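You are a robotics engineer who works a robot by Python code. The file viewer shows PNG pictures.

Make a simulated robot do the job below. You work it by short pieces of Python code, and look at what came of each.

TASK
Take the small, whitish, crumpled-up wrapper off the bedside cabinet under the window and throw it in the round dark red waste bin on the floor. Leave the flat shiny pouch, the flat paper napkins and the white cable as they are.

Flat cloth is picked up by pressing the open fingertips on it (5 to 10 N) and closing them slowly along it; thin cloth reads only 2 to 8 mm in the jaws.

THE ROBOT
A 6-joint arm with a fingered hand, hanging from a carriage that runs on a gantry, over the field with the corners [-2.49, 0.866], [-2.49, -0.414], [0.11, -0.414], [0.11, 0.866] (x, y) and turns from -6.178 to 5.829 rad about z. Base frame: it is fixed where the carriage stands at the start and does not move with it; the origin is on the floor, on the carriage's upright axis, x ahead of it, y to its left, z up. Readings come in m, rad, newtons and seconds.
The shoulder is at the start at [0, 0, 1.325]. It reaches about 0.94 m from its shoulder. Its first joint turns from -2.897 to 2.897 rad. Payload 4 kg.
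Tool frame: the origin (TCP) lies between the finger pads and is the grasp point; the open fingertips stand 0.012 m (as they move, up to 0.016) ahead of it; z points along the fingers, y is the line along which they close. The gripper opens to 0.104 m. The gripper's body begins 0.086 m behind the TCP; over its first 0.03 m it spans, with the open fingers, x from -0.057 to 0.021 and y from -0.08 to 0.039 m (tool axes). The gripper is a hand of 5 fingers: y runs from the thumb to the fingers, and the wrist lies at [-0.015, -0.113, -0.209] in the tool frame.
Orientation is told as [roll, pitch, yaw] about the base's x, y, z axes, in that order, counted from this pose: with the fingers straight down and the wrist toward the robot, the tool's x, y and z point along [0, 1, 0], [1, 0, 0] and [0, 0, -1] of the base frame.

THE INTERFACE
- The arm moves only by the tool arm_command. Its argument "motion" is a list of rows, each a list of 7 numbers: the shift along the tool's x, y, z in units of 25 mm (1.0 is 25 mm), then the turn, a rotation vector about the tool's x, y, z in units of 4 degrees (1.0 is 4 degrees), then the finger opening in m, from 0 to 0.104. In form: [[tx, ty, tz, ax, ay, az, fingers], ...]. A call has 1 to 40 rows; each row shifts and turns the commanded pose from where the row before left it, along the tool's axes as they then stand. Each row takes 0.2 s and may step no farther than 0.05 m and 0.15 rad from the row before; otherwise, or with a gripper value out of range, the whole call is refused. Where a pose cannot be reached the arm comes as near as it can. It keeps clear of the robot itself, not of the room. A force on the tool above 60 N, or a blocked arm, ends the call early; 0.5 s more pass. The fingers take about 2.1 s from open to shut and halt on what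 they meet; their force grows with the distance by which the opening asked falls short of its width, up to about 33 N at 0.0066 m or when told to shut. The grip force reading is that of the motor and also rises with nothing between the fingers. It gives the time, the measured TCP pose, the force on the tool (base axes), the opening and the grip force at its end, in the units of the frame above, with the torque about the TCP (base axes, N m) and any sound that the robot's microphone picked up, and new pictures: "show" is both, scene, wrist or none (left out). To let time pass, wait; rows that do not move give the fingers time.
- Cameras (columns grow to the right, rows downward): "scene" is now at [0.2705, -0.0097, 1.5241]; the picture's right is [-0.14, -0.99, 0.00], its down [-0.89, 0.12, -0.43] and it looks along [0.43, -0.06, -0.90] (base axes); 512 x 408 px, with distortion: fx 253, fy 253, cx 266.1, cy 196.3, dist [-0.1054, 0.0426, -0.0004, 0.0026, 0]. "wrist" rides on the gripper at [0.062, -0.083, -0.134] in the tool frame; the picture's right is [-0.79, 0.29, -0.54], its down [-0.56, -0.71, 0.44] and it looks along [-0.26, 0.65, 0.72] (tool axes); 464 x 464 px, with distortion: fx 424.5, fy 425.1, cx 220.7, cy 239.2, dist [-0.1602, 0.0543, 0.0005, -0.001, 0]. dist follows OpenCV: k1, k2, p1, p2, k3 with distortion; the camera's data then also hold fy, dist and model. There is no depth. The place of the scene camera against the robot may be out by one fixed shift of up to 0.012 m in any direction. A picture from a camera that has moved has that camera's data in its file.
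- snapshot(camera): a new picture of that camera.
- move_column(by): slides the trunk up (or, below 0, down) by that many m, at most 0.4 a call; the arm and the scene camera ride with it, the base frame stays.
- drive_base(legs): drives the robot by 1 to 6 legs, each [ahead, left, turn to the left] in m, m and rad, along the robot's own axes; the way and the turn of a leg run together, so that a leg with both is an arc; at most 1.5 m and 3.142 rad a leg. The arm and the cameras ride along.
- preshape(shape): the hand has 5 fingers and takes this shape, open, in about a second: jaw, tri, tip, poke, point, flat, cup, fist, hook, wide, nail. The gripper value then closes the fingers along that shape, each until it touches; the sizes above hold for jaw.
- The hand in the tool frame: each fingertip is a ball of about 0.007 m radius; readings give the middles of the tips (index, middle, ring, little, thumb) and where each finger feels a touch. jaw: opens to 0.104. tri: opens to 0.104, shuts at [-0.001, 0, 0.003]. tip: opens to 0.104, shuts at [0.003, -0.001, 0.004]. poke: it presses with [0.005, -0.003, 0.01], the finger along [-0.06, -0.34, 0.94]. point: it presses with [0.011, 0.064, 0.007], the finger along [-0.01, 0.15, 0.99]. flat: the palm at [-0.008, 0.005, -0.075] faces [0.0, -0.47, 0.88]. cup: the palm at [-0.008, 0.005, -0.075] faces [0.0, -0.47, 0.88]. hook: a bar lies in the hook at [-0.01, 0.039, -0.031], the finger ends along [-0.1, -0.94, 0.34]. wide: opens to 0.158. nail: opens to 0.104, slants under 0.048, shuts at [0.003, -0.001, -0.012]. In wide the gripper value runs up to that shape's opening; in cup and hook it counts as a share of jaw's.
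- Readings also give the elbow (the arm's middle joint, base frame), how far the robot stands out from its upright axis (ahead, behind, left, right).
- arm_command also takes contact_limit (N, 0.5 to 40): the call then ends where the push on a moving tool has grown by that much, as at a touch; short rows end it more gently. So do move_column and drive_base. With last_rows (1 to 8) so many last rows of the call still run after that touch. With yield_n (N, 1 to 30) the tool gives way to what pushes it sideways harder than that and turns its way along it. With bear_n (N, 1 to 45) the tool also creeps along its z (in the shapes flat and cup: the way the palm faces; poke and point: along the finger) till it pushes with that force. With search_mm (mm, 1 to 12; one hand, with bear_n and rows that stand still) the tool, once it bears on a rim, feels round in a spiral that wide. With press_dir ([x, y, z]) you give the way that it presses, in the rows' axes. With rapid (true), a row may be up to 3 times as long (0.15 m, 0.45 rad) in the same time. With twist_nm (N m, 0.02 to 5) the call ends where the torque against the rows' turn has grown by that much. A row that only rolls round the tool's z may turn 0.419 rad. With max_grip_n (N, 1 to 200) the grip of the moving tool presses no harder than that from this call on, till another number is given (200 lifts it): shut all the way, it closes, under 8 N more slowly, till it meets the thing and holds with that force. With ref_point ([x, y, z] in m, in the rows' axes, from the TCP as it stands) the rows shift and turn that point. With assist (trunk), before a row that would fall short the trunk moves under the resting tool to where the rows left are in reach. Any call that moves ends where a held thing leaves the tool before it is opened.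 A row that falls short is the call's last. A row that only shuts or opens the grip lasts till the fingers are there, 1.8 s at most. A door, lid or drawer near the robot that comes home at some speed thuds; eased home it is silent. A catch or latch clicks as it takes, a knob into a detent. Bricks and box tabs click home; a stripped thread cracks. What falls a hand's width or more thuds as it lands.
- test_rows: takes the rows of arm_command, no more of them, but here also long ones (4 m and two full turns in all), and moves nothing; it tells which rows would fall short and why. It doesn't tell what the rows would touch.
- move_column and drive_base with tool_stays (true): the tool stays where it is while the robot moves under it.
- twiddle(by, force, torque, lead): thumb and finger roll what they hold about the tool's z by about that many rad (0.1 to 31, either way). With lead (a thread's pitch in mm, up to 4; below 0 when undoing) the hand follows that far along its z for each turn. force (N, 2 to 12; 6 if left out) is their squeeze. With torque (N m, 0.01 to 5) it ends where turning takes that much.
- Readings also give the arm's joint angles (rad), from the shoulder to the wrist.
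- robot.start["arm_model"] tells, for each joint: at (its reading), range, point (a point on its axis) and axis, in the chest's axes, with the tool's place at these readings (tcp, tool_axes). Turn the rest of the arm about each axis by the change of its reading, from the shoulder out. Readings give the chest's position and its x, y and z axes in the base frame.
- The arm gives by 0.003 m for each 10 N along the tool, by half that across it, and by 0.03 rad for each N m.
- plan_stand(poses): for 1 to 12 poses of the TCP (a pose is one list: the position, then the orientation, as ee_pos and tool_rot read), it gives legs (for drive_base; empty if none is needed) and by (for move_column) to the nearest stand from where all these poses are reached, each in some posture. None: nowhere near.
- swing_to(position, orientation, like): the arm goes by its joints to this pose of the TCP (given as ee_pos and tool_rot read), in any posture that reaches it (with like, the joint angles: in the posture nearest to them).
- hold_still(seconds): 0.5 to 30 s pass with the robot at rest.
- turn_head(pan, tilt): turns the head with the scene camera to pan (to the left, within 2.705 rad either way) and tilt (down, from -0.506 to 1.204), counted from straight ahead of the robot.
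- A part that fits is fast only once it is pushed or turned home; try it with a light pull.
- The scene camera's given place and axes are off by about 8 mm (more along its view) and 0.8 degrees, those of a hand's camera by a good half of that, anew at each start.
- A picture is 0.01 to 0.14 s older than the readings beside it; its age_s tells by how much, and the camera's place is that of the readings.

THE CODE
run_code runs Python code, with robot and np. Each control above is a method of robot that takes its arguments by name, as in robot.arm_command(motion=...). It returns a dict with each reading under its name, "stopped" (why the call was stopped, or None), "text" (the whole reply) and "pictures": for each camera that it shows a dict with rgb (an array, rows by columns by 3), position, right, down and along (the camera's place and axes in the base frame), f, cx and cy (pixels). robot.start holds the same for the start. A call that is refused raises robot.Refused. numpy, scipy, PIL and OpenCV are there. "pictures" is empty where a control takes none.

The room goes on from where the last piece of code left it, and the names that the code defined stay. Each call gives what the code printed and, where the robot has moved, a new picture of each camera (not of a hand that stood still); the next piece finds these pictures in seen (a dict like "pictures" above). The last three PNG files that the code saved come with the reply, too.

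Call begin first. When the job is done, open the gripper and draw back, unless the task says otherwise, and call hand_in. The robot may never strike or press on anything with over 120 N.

Request:
begin()

```text
The code runs in /workdir/runs/start0.
time_s: 0.0
ee_pos: [0.4076, -0.2548, 0.6824]
tool_rot: [0.0, -0.002, 0.0]
force: [0.5, 0.6, -0.2]
torque: [-0.02, 0.01, 0.01]
width: 0.1036
finger_force: 0.1
shape: jaw
fingertips: [[0.0112, 0.058, 0.003], [-0.0097, 0.0588, 0.0049], [-0.0309, 0.0594, 0.001], [-0.0552, 0.0562, -0.0178], [0.0007, -0.0586, 0.0019]]
joint angles: [0.883, 0.168, 0.0, 1.3, -0.789, -0.855, -0.122]
elbow: [0.0631, -0.0767, 0.9578]
trunk travel left (down, up): [-0.275, 0.323]
robot x, y, heading: [-0.0001, -0.0003, -0.003]
stands out: [0.483, 0.1, 0.1, 0.318]
chest position: [0.0008, -0.0005, 1.3244]
chest axes: [[1.0, 0.0, 0.0], [0.0, 1.0, 0.0], [0.0, 0.0, 1.0]]
head pan, tilt: [-0.136, 1.124]
at 0 s; pictures: scene, wrist
```

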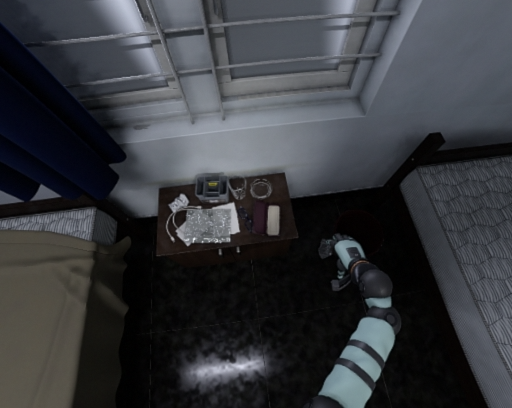

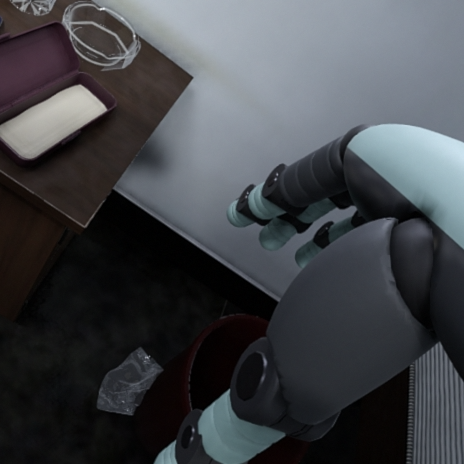

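```python
from PIL import Image
import cv2, json
s=robot.start
for k,v in s.items():
    if k not in('pictures','text'): print(k,v)
for c,p in s['pictures'].items():
    print(c,{k:v for k,v in p.items() if k!='rgb'})
def save(rgb,name,box=None,sc=3,gamma=1.0):
    a=rgb
    if box: a=a[box[1]:box[3],box[0]:box[2]]
    a=(255*(a/255.)**gamma).astype(np.uint8)
    a=cv2.resize(a,None,fx=sc,fy=sc,interpolation=cv2.INTER_CUBIC)
    Image.fromarray(a).save(name)
save(s['pictures']['scene']['rgb'],'a.png',(140,160,320,270),6,0.8)
save(s['pictures']['scene']['rgb'],'b.png',None,2,0.5)
```

```text
stopped None
time_s 0.0
ee_pos [0.4076, -0.2548, 0.6824]
tool_rot [0.0, -0.002, 0.0]
force [0.5, 0.6, -0.2]
torque [-0.02, 0.01, 0.01]
width 0.1036
finger_force 0.1
shape jaw
fingertips [[0.0112, 0.058, 0.003], [-0.0097, 0.0588, 0.0049], [-0.0309, 0.0594, 0.001], [-0.0552, 0.0562, -0.0178], [0.0007, -0.0586, 0.0019]]
joint angles [0.883, 0.168, 0.0, 1.3, -0.789, -0.855, -0.122]
elbow [0.0631, -0.0767, 0.9578]
trunk travel left (down, up) [-0.275, 0.323]
robot x, y, heading [-0.0001, -0.0003, -0.003]
stands out [0.483, 0.1, 0.1, 0.318]
chest position [0.0008, -0.0005, 1.3244]
chest axes [[1.0, 0.0, 0.0], [0.0, 1.0, 0.0], [0.0, 0.0, 1.0]]
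head pan, tilt [-0.136, 1.124]
arm_model {'at': [0.88314, 0.1679, 0.0, 1.29992, -0.78871, -0.85608, -0.1213], 'range': [[-2.86234, 2.86234], [-1.15192, 2.16421], [0.0, 0.0], [0.03491, 2.56563], [-1.46608, 1.46608], [-2.00713, 2.00713], [-3.00197, 3.00197]], 'point': [[0.0, 0.0, 0.1028], [0.0, 0.0, 0.0], [0.012, -0.0146, -0.1112], [0.0634, -0.0771, -0.3643], [0.2162, -0.2632, -0.4269], [0.2938, -0.2704, -0.4325], [0.3359, -0.2704, -0.4884]], 'axis': [[0.0, 0.0, -1.0], [-0.7728, -0.6347, 0.0], [0.0, 0.0, 0.0], [-0.7728, -0.6347, 0.0], [-0.0651, 0.0793, -0.9947], [-0.0967, -0.9926, -0.0728], [0.6017, 0.0, -0.7987]], 'slides': [False, False, False, False, False, False, False], 'tcp': [0.4073, -0.2554, -0.6418], 'tool_axes': [[0.0, 1.0, 0.0], [1.0, 0.0, -0.0001], [-0.0001, 0.0, -1.0]]}
scene {'position': array([ 0.2705, -0.0097,  1.5241]), 'right': array([-0.1357, -0.9908,  0.    ]), 'down': array([-0.8933,  0.1223, -0.4324]), 'along': array([ 0.4284, -0.0587, -0.9017]), 'f': 253.0, 'cx': 266.1, 'cy': 196.3, 'fy': 253.0, 'dist': array([-0.1054,  0.0426, -0.0004,  0.0026,  0.    ]), 'model': 'radial', 'age_s': 0.019}
wrist {'position': array([ 0.3238, -0.1933,  0.8159]), 'right': array([ 0.2881, -0.7894,  0.5421]), 'down': array([-0.7069, -0.5572, -0.4357]), 'along': array([ 0.646 , -0.2577, -0.7185]), 'f': 424.5, 'cx': 220.7, 'cy': 239.2, 'fy': 425.1, 'dist': array([-0.1602,  0.0543,  0.0005, -0.001 ,  0.    ]), 'model': 'radial', 'age_s': 0.016}
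at 0 s; pictures: a.png, b.png
```

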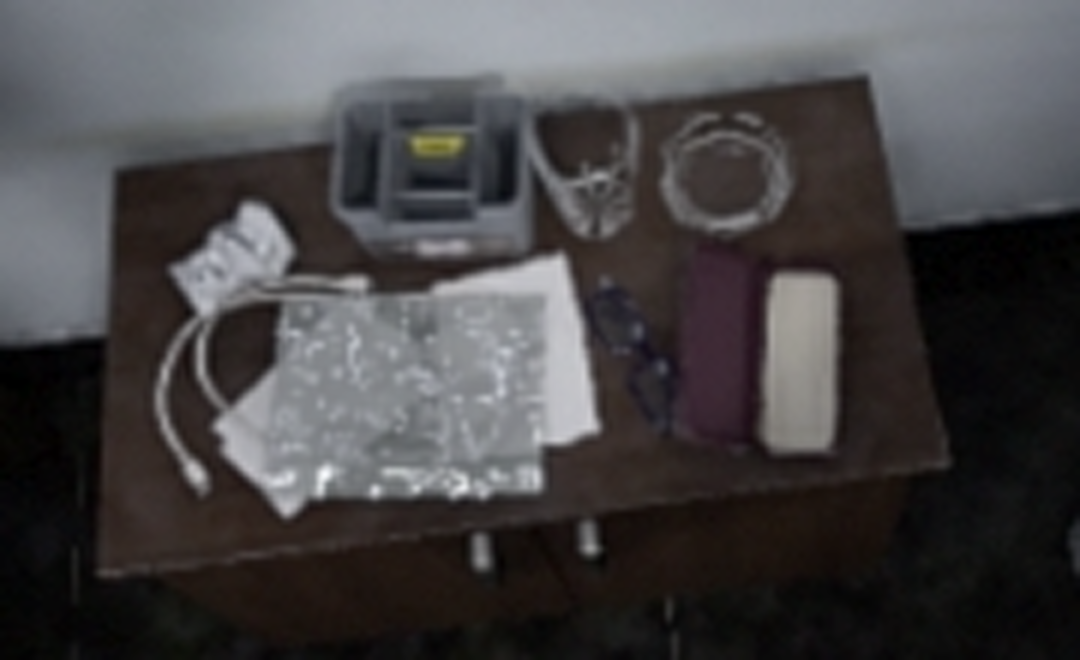

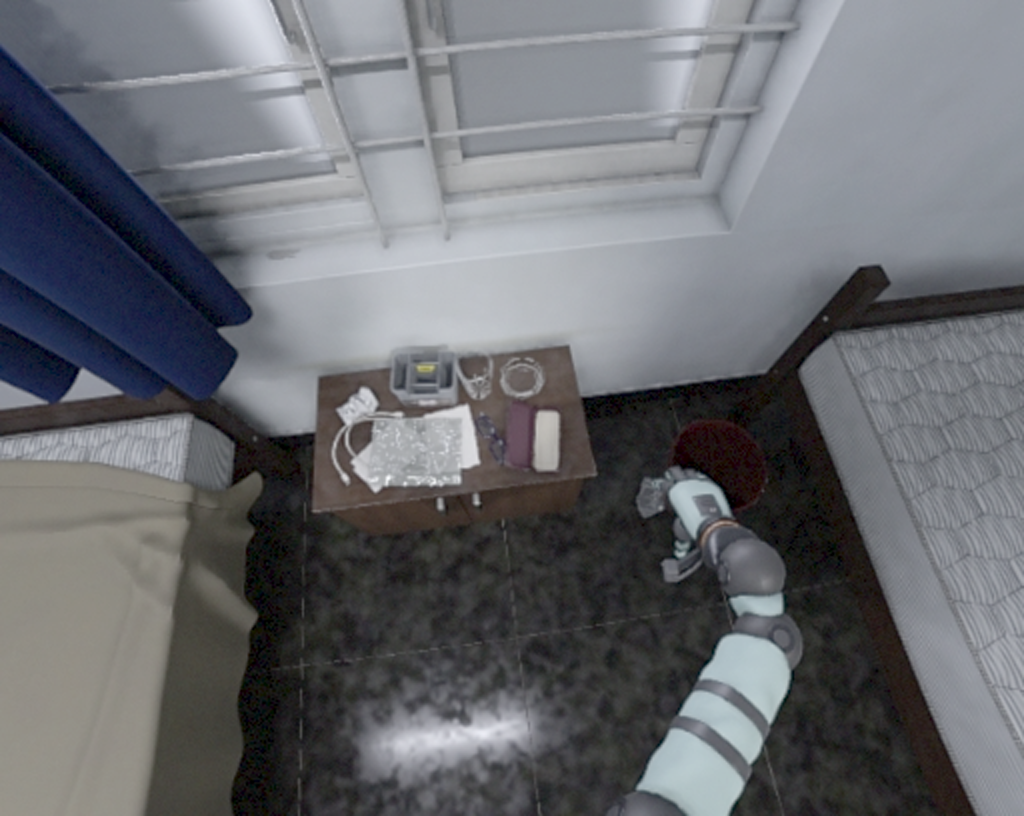

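```python
from scipy.spatial.transform import Rotation as Rot
def ray(p,u,v):
    K=np.array([[p['f'],0,p['cx']],[0,p['fy'],p['cy']],[0,0,1]])
    x,y=cv2.undistortPointsIter(np.array([[[u,v]]],float),K,np.array(p['dist']),None,None,(3,100,1e-9))[0,0]
    d=x*np.array(p['right'])+y*np.array(p['down'])+np.array(p['along'])
    return np.array(p['position']),d/np.linalg.norm(d)
def onz(p,u,v,z):
    o,d=ray(p,u,v); return o+d*(z-o[2])/d[2]
def tri(obs):
    A=np.zeros((3,3));b=np.zeros(3);rs=[ray(*o) for o in obs]
    for o,d in rs:
        M=np.eye(3)-np.outer(d,d);A+=M;b+=M@o
    X=np.linalg.solve(A,b)
    return X,[np.linalg.norm(np.cross(X-o,d)) for o,d in rs]
def proj(p,X):
    X=np.atleast_2d(X)-p['position']
    c=np.stack([X@p['right'],X@p['down'],X@p['along']],1)
    K=np.array([[p['f'],0,p['cx']],[0,p['fy'],p['cy']],[0,0,1]])
    return cv2.projectPoints(c,np.zeros(3),np.zeros(3),K,np.array(p['dist']))[0][:,0]
np.set_printoptions(precision=4,suppress=True)
S0=s['pictures']['scene'];W0=s['pictures']['wrist']
f=lambda x,y:(140+(x+.5)/6-.5,160+(y+.5)/6-.5)
print(tri([(S0,*f(867,75)),(W0,193,77)]))
print(tri([(S0,*f(948,463)),(W0,84,227)]))
for z in (0.45,0.5,0.55):
    print(z,[onz(S0,*f(*q),z) for q in [(115,170),(100,575),(948,463),(867,75),(235,258)]])
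print(tri([(S0,326,247),(W0,128,382)]))
for z in (0.2,0.25,0.3):print(onz(S0,359,233,z))
save(W0['rgb'],'a.png',None,2,0.5)
```

```text
(array([ 0.9057, -0.1861,  0.4399]), [np.float64(0.001153077308081232), np.float64(0.0011530773080813)])
(array([ 0.5679, -0.1885,  0.4419]), [np.float64(0.0027603473347563843), np.float64(0.002760347334756454)])
0.45 [array([0.897 , 0.4346, 0.45  ]), array([0.5637, 0.4319, 0.45  ]), array([ 0.567 , -0.1897,  0.45  ]), array([ 0.9002, -0.1856,  0.45  ]), array([0.8042, 0.3336, 0.45  ])]
0.5 [array([0.8678, 0.4139, 0.5   ]), array([0.55  , 0.4113, 0.5   ]), array([ 0.5532, -0.1813,  0.5   ]), array([ 0.8709, -0.1774,  0.5   ]), array([0.7793, 0.3177, 0.5   ])]
0.55 [array([0.8387, 0.3932, 0.55  ]), array([0.5364, 0.3908, 0.55  ]), array([ 0.5394, -0.1729,  0.55  ]), array([ 0.8416, -0.1692,  0.55  ]), array([0.7545, 0.3017, 0.55  ])]
(array([ 0.6012, -0.421 ,  0.0047]), [np.float64(0.003873565921020286), np.float64(0.003873565921020359)])
[ 0.6085 -0.571   0.2   ]
[ 0.5958 -0.5498  0.25  ]
[ 0.583  -0.5286  0.3   ]
at 0 s; pictures: a.png
```

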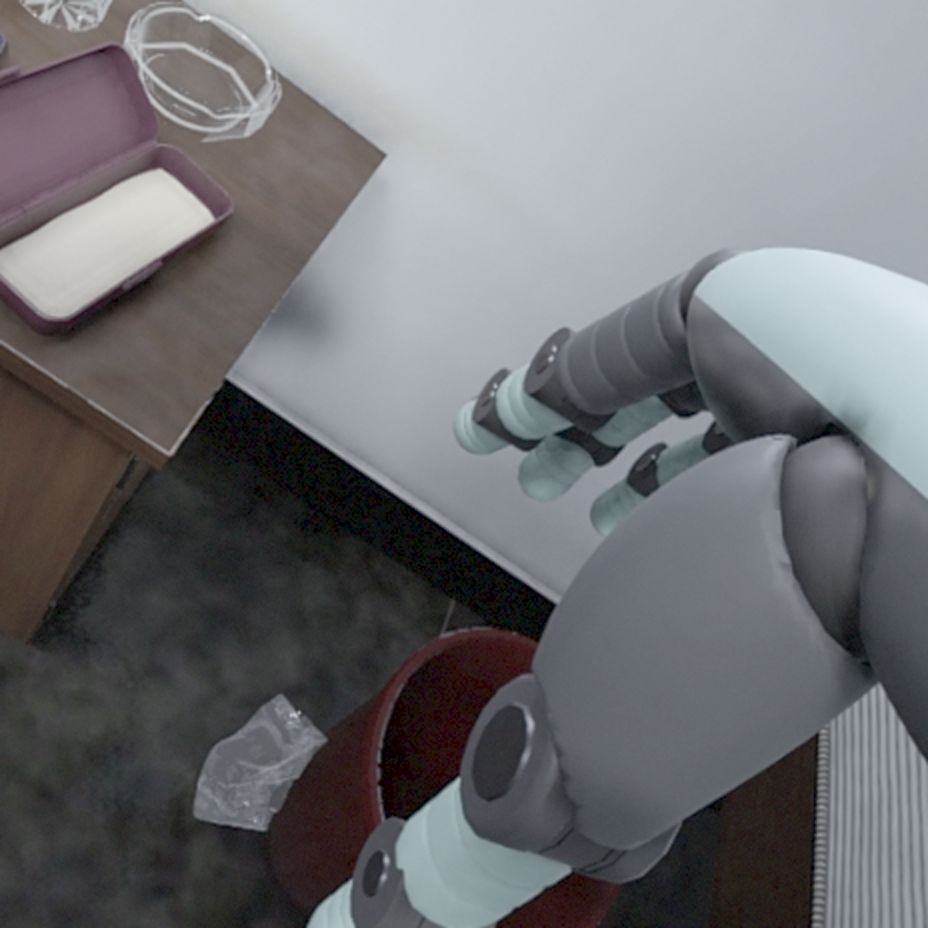

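```python
R0=np.array([[0,1,0],[1,0,0],[0,0,-1.]]).T
def Rof(rpy): return Rot.from_euler('xyz',rpy).as_matrix()@R0
def rpyof(R): return Rot.from_matrix(R@R0.T).as_euler('xyz')
def brief(r):
    print({k:r.get(k) for k in ('stopped','time_s','ee_pos','tool_rot','force','width','finger_force','joint angles','elbow','robot x, y, heading','chest position','trunk travel left (down, up)')})
for yaw in (0,0.5,-0.5,1.0,-1.0):
    print(yaw,robot.plan_stand(poses=[[0.8,0.335,0.45,0,0,yaw],[0.8,0.335,0.6,0,0,yaw]])['text'])
r=robot.drive_base(legs=[[0.08,0.3,0]]);brief(r)
S1=r['pictures']['scene']
save(S1['rgb'],'a.png',None,2,0.6)
```

```text
0 legs: None
by: None
0.5 legs: None
by: None
-0.5 legs: None
by: None
1.0 legs: None
by: None
-1.0 legs: None
by: None
{'stopped': None, 'time_s': 2.4, 'ee_pos': [0.4863, 0.0551, 0.6829], 'tool_rot': [0.0, -0.002, -0.002], 'force': [-0.1, 0.2, 0.3], 'width': 0.1036, 'finger_force': 0.1, 'joint angles': [0.883, 0.168, 0.0, 1.3, -0.789, -0.857, -0.122], 'elbow': [0.1416, 0.234, 0.9602], 'robot x, y, heading': [0.0813, 0.3128, -0.004], 'chest position': [0.0794, 0.3118, 1.3247], 'trunk travel left (down, up)': [-0.275, 0.323]}
at 2 s; pictures: scene, wrist, a.png
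```

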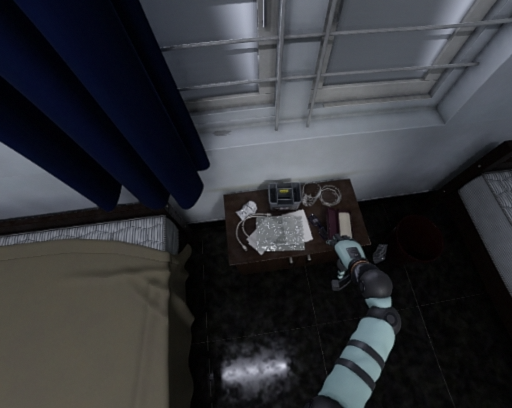

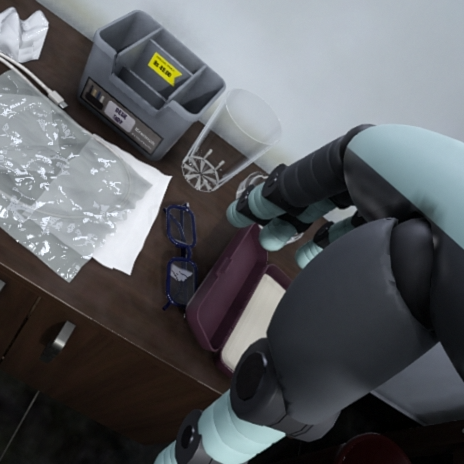

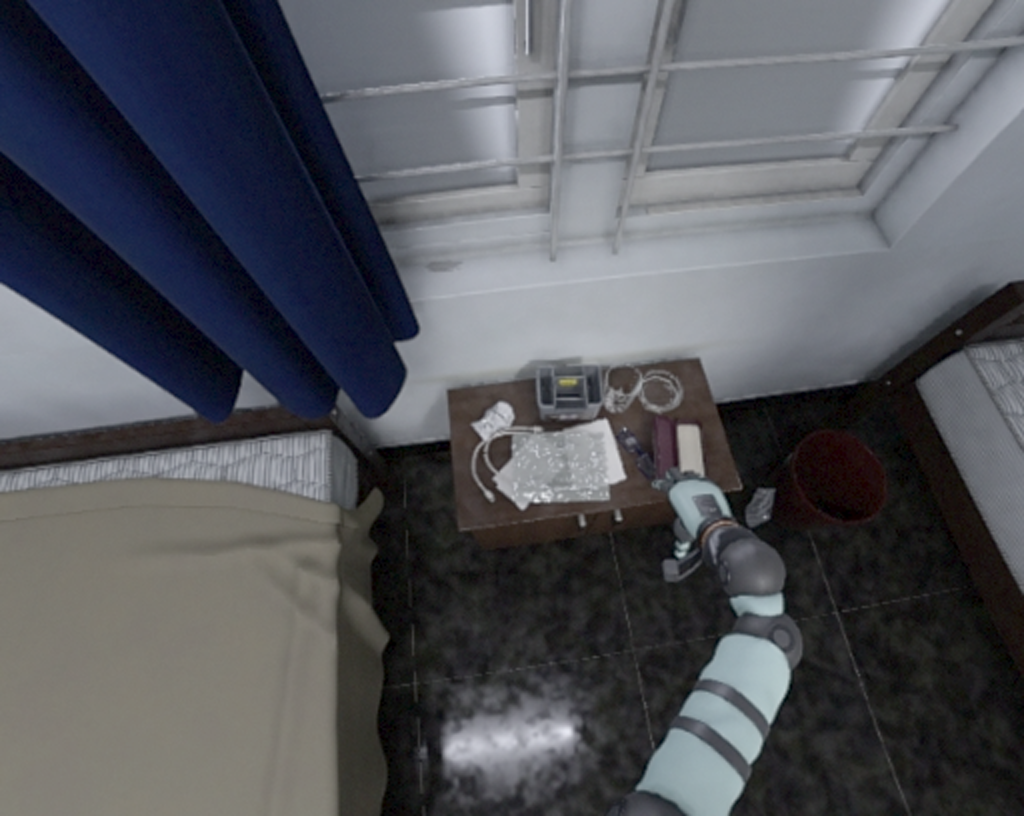

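```python
from scipy.optimize import least_squares
W1=seen['wrist'];S1=seen['scene']
am=s['arm_model']
def fk(q,allp=False):
    R=np.eye(3);t=np.zeros(3);pts=[]
    for i in range(7):
        ax=np.array(am['axis'][i]);pt=np.array(am['point'][i])
        pts.append(R@pt+t)
        if np.linalg.norm(ax)<.5: continue
        Ri=Rot.from_rotvec(ax/np.linalg.norm(ax)*(q[i]-am['at'][i])).as_matrix()
        t=t+R@(pt-Ri@pt);R=R@Ri
    P=R@np.array(am['tcp'])+t;RR=R@np.array(am['tool_axes']).T
    return (P,RR,pts) if allp else (P,RR)
idx=[0,1,3,4,5,6];lo=np.array(am['range'])[idx,0];hi=np.array(am['range'])[idx,1]
def ik(P,R,chest,q0=None):
    q0=np.array(am['at'] if q0 is None else q0)
    def full(x):
        q=np.zeros(7);q[idx]=x;return q
    def res(x):
        p,r=fk(full(x));return np.r_[p+chest-P,0.2*Rot.from_matrix(r@R.T).as_rotvec()]
    o=least_squares(res,np.clip(q0[idx],lo+1e-3,hi-1e-3),bounds=(lo,hi))
    return full(o.x),np.linalg.norm(o.fun)
print('curtain',tri([(S0,125,157),(S1,209,165)]),tri([(S0,100,199),(S1,186,208)]))
print('wrapper',tri([(S0,179,203),(S1,246.5,210)]),tri([(S0,179,203),(S1,246.5,210),(W1,20,33)]))
print('bin',tri([(S0,359,232.5),(S1,419,238)]))
for yaw in (-1,-0.5,0,0.5,1):
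  for pitch in (0,-0.2,-0.4,-0.6):
    q,e=ik(np.array([0.8,0.335,0.45]),Rof([0,pitch,yaw]),np.array([0.11,0.335,1.05]))
    print(yaw,pitch,q.round(2),round(e,4))
```

```text
curtain (array([0.8531, 0.4343, 0.7783]), [np.float64(0.0005359257682617369), np.float64(0.0005359257682619739)]) (array([0.71  , 0.5241, 0.749 ]), [np.float64(0.0019142824284241234), np.float64(0.0019142824284241202)])
wrapper (array([0.7993, 0.3299, 0.4574]), [np.float64(0.0010757892742073677), np.float64(0.0010757892742069431)]) (array([0.7999, 0.3256, 0.4615]), [np.float64(0.0048973159820453836), np.float64(0.004177932983290765), np.float64(0.008745076445772531)])
bin (array([ 0.5944, -0.5431,  0.2682]), [np.float64(0.0006765150599619113), np.float64(0.0006765150599618539)])
-1 0 [-0.19  0.91  0.    0.16  0.64 -0.58  0.67] 0.0355
-1 -0.2 [-0.25  0.87  0.    0.17  0.77 -0.43  0.65] 0.0415
-1 -0.4 [-0.3   0.82  0.    0.18  0.86 -0.28  0.65] 0.0528
-1 -0.6 [-0.34  0.77  0.    0.2   0.94 -0.14  0.64] 0.0684
-0.5 0 [-0.12  0.89  0.    0.2   0.4  -0.49  0.32] 0.0041
-0.5 -0.2 [-0.18  0.75  0.    0.39  0.53 -0.36  0.29] 0.0
-0.5 -0.4 [-0.23  0.76  0.    0.22  0.61 -0.05  0.38] 0.0011
-0.5 -0.6 [-0.25  0.69  0.    0.24  0.67  0.15  0.42] 0.0136
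0 0 [ 0.03  0.74  0.    0.51 -0.02 -0.6  -0.01] 0.0
0 -0.2 [ 0.03  0.57  0.    0.73 -0.03 -0.46 -0.01] 0.0
0 -0.4 [ 0.03  0.48  0.    0.77 -0.03 -0.21 -0.01] 0.0
0 -0.6 [ 0.04  0.46  0.    0.67 -0.04  0.11 -0.02] 0.0
0.5 0 [ 0.15  0.89  0.    0.2  -0.39 -0.48 -0.35] 0.015
0.5 -0.2 [ 0.21  0.84  0.    0.2  -0.51 -0.28 -0.36] 0.0093
0.5 -0.4 [ 0.26  0.78  0.    0.21 -0.6  -0.07 -0.39] 0.0125
0.5 -0.6 [ 0.28  0.71  0.    0.23 -0.66  0.12 -0.43] 0.0238
1 0 [ 0.2   0.92  0.    0.17 -0.6  -0.56 -0.7 ] 0.0498
1 -0.2 [ 0.26  0.89  0.    0.17 -0.72 -0.42 -0.67] 0.0552
1 -0.4 [ 0.31  0.84  0.    0.18 -0.82 -0.28 -0.66] 0.0657
1 -0.6 [ 0.34  0.79  0.    0.2  -0.9  -0.14 -0.65] 0.0804
at 2 s; pictures: none, as the robot has not moved
```

```python
last=r
def rows_to(P,R,fing,step=0.025,astep=0.08,frm=None):
    p0,r0=(np.array(last['ee_pos']),Rof(last['tool_rot'])) if frm is None else frm
    rv=Rot.from_matrix(r0.T@R).as_rotvec();d=np.array(P)-p0
    n=max(1,int(np.ceil(max(np.linalg.norm(d)/step,np.linalg.norm(rv)/astep))))
    rows=[];rc=r0
    for i in range(n):
        rows.append(list(rc.T@d/n/0.025)+list(np.degrees(rv/n)/4)+[fing])
        rc=rc@Rot.from_rotvec(rv/n).as_matrix()
    return [[float(x) for x in w] for w in rows]
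def goto(P,rpy,fing,step=0.025,astep=0.08,**kw):
    global last
    last=robot.arm_command(motion=rows_to(P,Rof(rpy),fing,step,astep),**kw);brief(last);return last
print(robot.test_rows(motion=rows_to([0.55,0.25,0.70],Rof([0,0,0]),0.1036))['text'])
goto([0.55,0.25,0.70],[0,0,0],0.1036)
last=robot.move_column(by=-0.15,tool_stays=True);brief(last)
```

```text
every row is in reach
fingertips at the last pose, as now bent (base frame): [[0.608, 0.262, 0.697], [0.609, 0.241, 0.696], [0.609, 0.22, 0.7], [0.605, 0.196, 0.718], [0.491, 0.251, 0.698]]
{'stopped': None, 'time_s': 4.7, 'ee_pos': [0.552, 0.2515, 0.7007], 'tool_rot': [0.0, -0.002, -0.002], 'force': [-0.7, 0.4, -0.5], 'width': 0.1036, 'finger_force': 0.0, 'joint angles': [0.26, 0.016, 0.0, 1.546, -0.257, -0.916, -0.003], 'elbow': [0.1196, 0.3026, 0.9476], 'robot x, y, heading': [0.0815, 0.3133, -0.004], 'chest position': [0.0796, 0.3122, 1.3247], 'trunk travel left (down, up)': [-0.275, 0.323]}
{'stopped': None, 'time_s': 7.7, 'ee_pos': [0.5523, 0.2511, 0.7005], 'tool_rot': [0.0, -0.002, -0.002], 'force': [0.3, -0.4, 0.3], 'width': 0.1035, 'finger_force': 0.1, 'joint angles': [0.403, 0.161, 0.0, 1.909, -1.157, -1.311, 0.815], 'elbow': [0.1707, 0.2742, 0.81], 'robot x, y, heading': [0.0815, 0.3133, -0.004], 'chest position': [0.0799, 0.3121, 1.1734], 'trunk travel left (down, up)': [-0.125, 0.473]}
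at 8 s; pictures: scene, wrist
```

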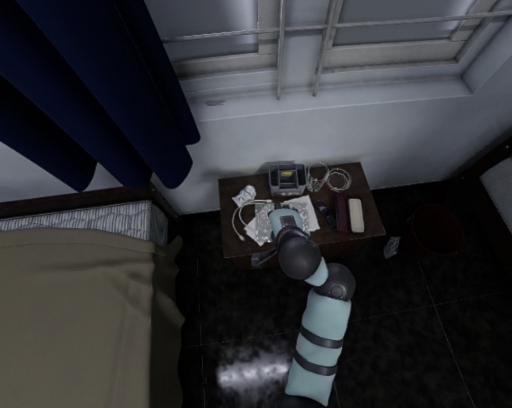

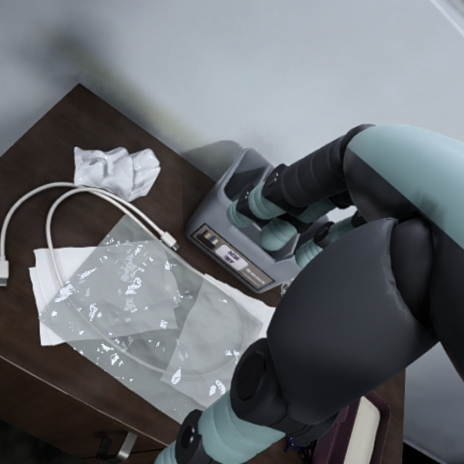

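```python
W2=seen['wrist'];S2=seen['scene']
save(W2['rgb'],'a.png',(40,120,200,260),6,1)
last=robot.drive_base(legs=[[0.04,0,0]]);brief(last)
goto([0.66,0.29,0.64],[0,0,0],0.1036)
last=robot.move_column(by=-0.12,tool_stays=True);brief(last)
W3=robot.snapshot(camera='wrist')['pictures']['wrist']
save(W3['rgb'],'b.png',None,2,1)
```

```text
{'stopped': None, 'time_s': 8.9, 'ee_pos': [0.581, 0.2509, 0.6997], 'tool_rot': [0.0, 0.001, -0.005], 'force': [-0.6, -0.3, 0.5], 'width': 0.1035, 'finger_force': 0.0, 'joint angles': [0.403, 0.159, 0.0, 1.909, -1.15, -1.309, 0.81], 'elbow': [0.1976, 0.2735, 0.8091], 'robot x, y, heading': [0.1101, 0.3133, -0.002], 'chest position': [0.1098, 0.3125, 1.1741], 'trunk travel left (down, up)': [-0.124, 0.474]}
{'stopped': None, 'time_s': 10.3, 'ee_pos': [0.6606, 0.2908, 0.641], 'tool_rot': [0.0, 0.002, -0.005], 'force': [-0.6, -0.4, -0.2], 'width': 0.1035, 'finger_force': 0.0, 'joint angles': [0.106, 0.213, 0.0, 1.58, -0.157, -1.148, 0.058], 'elbow': [0.2268, 0.2992, 0.816], 'robot x, y, heading': [0.1102, 0.3133, -0.002], 'chest position': [0.11, 0.3124, 1.1741], 'trunk travel left (down, up)': [-0.124, 0.474]}
{'stopped': None, 'time_s': 13.8, 'ee_pos': [0.6609, 0.2905, 0.6403], 'tool_rot': [0.0, -0.002, 0.004], 'force': [0.2, 0.1, -0.1], 'width': 0.1035, 'finger_force': 0.0, 'joint angles': [0.258, 0.454, 0.0, 1.721, -1.408, -1.41, 1.192], 'elbow': [0.3027, 0.2636, 0.733], 'robot x, y, heading': [0.1102, 0.3133, -0.002], 'chest position': [0.1097, 0.3121, 1.0557], 'trunk travel left (down, up)': [-0.004, 0.594]}
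at 14 s; pictures: scene, wrist, a.png, b.png
```

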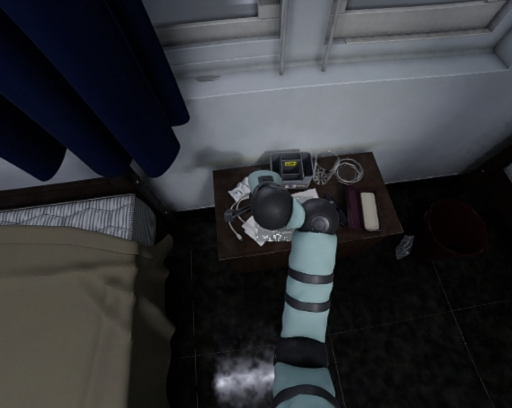

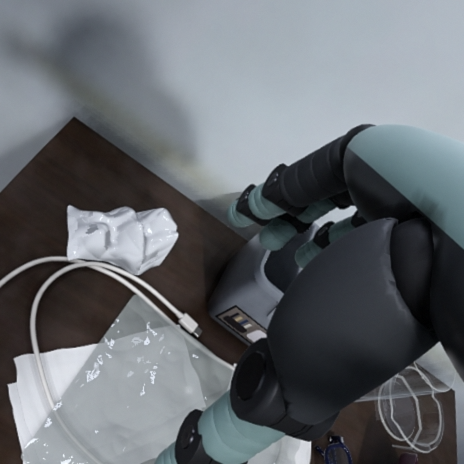

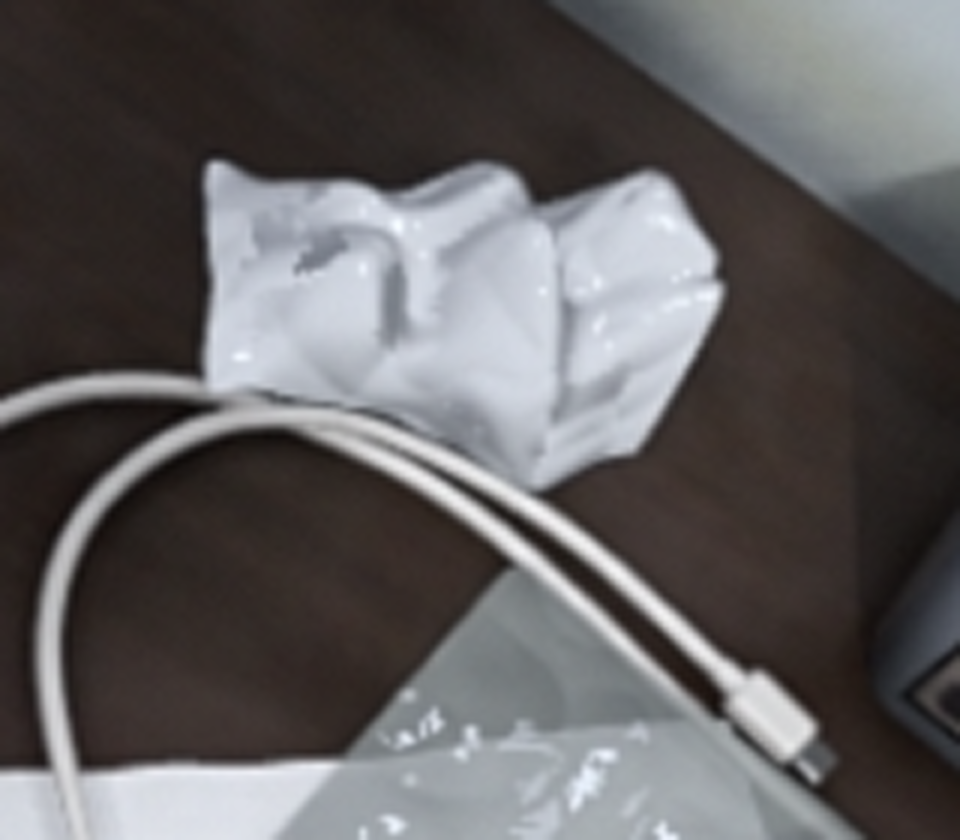

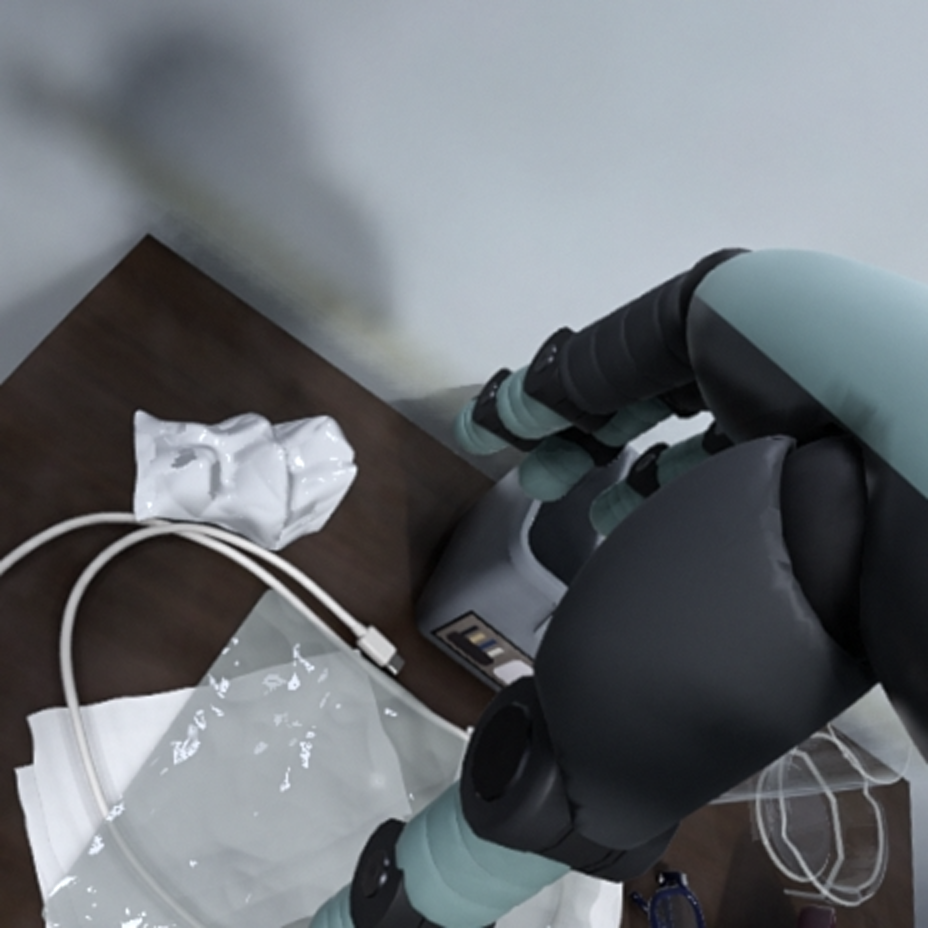

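```python
S3=seen['scene']
goto([0.735,0.32,0.585],[0,0,0],0.1036)
W4=robot.snapshot(camera='wrist')['pictures']['wrist']
save(W3['rgb'],'a.png',(50,180,210,340),6,1.3)
save(W4['rgb'],'b.png',None,2,1)
print('curtain',tri([(S0,125,157),(S1,209,165),(S3,189,118)]),tri([(S0,100,199),(S1,186,208),(S3,155,177)]),tri([(S0,118,178),(S1,203,187),(S3,180,146)]))
```

```text
{'stopped': None, 'time_s': 15.6, 'ee_pos': [0.7363, 0.3202, 0.5847], 'tool_rot': [-0.003, 0.005, -0.002], 'force': [0.2, -0.3, -0.2], 'width': 0.1035, 'finger_force': 0.1, 'joint angles': [0.014, 0.442, 0.0, 1.442, -0.021, -1.241, 0.007], 'elbow': [0.3019, 0.3097, 0.7297], 'robot x, y, heading': [0.1102, 0.3133, -0.002], 'chest position': [0.1097, 0.3123, 1.0558], 'trunk travel left (down, up)': [-0.004, 0.594]}
curtain (array([0.8533, 0.4339, 0.7767]), [np.float64(0.0015722380660622094), np.float64(0.000800893774305179), np.float64(0.002205073599818367)]) (array([0.71  , 0.5235, 0.7473]), [np.float64(0.0020036466383681565), np.float64(0.0026804409495292266), np.float64(0.0027363188972752777)]) (array([0.7773, 0.4594, 0.7621]), [np.float64(0.00021066542828273972), np.float64(0.0018220366135105106), np.float64(0.0019975081320546062)])
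at 16 s; pictures: scene, wrist, a.png, b.png
```

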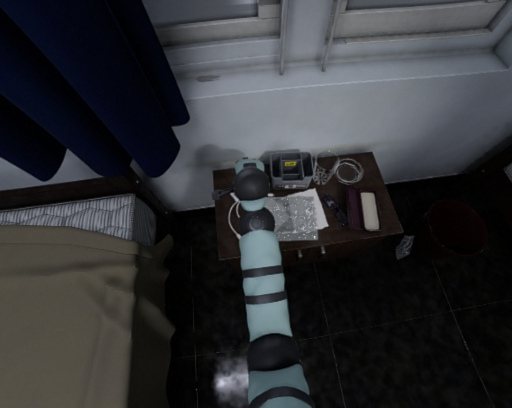

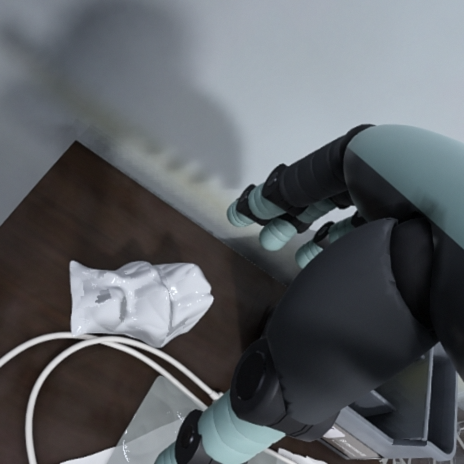

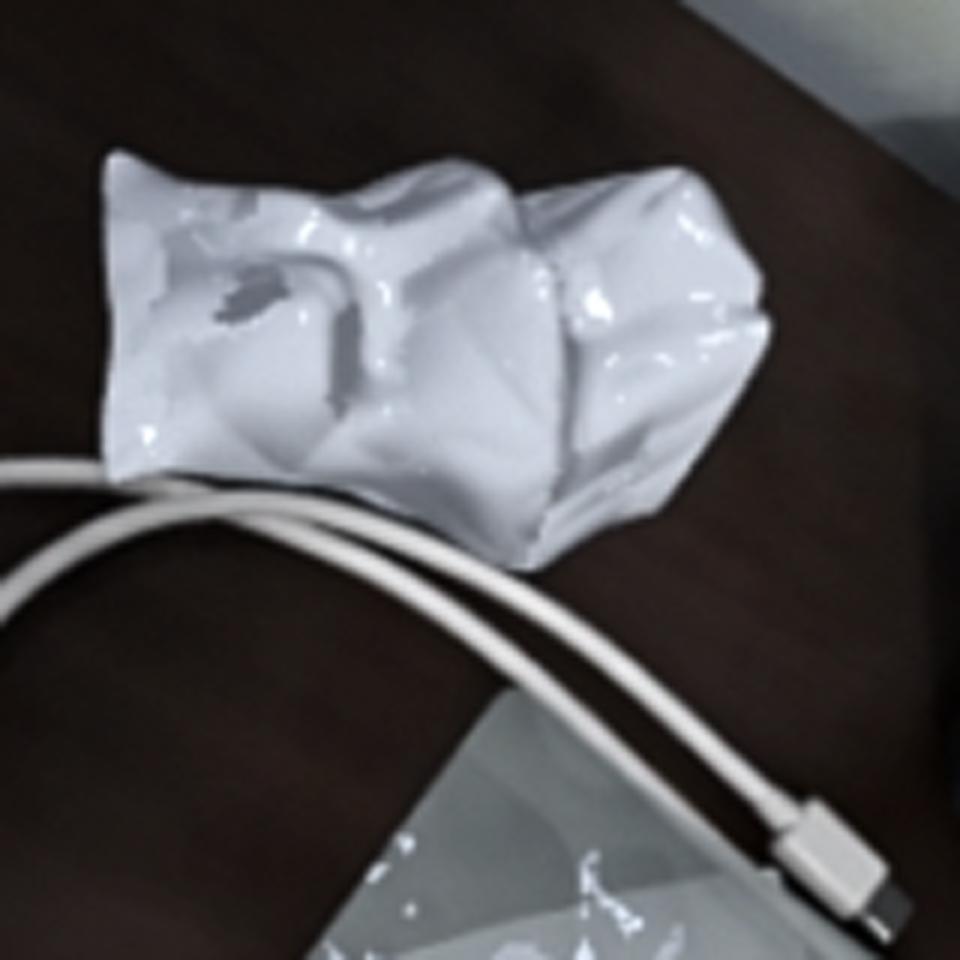

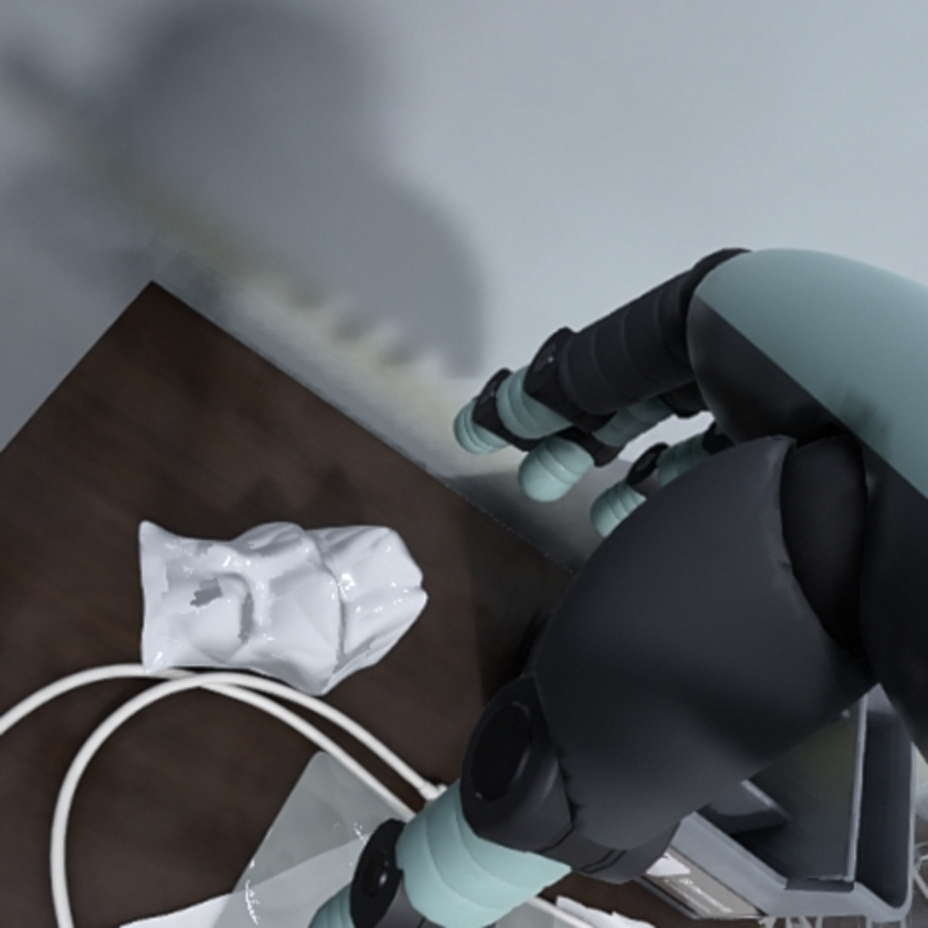

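```python
goto([0.68,0.285,0.52],[0,0,0],0.1036)
W5=robot.snapshot(camera='wrist')['pictures']['wrist']
goto([0.74,0.32,0.56],[0,0,0],0.1036)
goto([0.79,0.335,0.555],[0,0,0],0.1036)
W6=robot.snapshot(camera='wrist')['pictures']['wrist']
c5=proj(W5,[0.8,0.33,0.455])[0].astype(int);c6=proj(W6,[0.8,0.33,0.455])[0].astype(int);print(c5,c6)
b5=(max(0,c5[0]-100),max(0,c5[1]-100));b5=b5+(b5[0]+200,b5[1]+200)
b6=(max(0,c6[0]-100),min(264,c6[1]-100));b6=b6+(b6[0]+200,b6[1]+200)
print(b5,b6)
save(W5['rgb'],'a.png',b5,5,1.3);save(W6['rgb'],'b.png',b6,5,1.3);save(W5['rgb'],'c.png',None,2,1)
```

```text
{'stopped': None, 'time_s': 16.9, 'ee_pos': [0.6796, 0.2852, 0.5189], 'tool_rot': [0.005, -0.007, -0.001], 'force': [-0.3, -0.9, 0.1], 'width': 0.1035, 'finger_force': 0.2, 'joint angles': [0.124, 0.258, 0.0, 1.51, -0.18, -1.112, 0.066], 'elbow': [0.2402, 0.2936, 0.7015], 'robot x, y, heading': [0.1102, 0.3134, -0.002], 'chest position': [0.1097, 0.3124, 1.0558], 'trunk travel left (down, up)': [-0.004, 0.594]}
{'stopped': None, 'time_s': 18.1, 'ee_pos': [0.7394, 0.318, 0.5615], 'tool_rot': [-0.002, 0.005, -0.002], 'force': [-0.5, 0.4, 0.0], 'width': 0.1035, 'finger_force': 0.0, 'joint angles': [0.014, 0.44, 0.0, 1.372, -0.017, -1.171, 0.003], 'elbow': [0.3021, 0.3068, 0.7333], 'robot x, y, heading': [0.1102, 0.3134, -0.002], 'chest position': [0.1094, 0.3123, 1.0558], 'trunk travel left (down, up)': [-0.004, 0.594]}
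{'stopped': None, 'time_s': 19.1, 'ee_pos': [0.7907, 0.3374, 0.554], 'tool_rot': [-0.002, 0.005, -0.002], 'force': [0.4, -0.3, 0.8], 'width': 0.1035, 'finger_force': 0.0, 'joint angles': [-0.026, 0.595, 0.0, 1.089, 0.033, -1.044, -0.01], 'elbow': [0.3515, 0.314, 0.7647], 'robot x, y, heading': [0.1102, 0.3133, -0.002], 'chest position': [0.1095, 0.3122, 1.0558], 'trunk travel left (down, up)': [-0.004, 0.594]}
[166 166] [143 364]
(np.int64(66), np.int64(66), np.int64(266), np.int64(266)) (np.int64(43), 264, np.int64(243), 464)
at 19 s; pictures: scene, wrist, a.png, b.png, c.png
```

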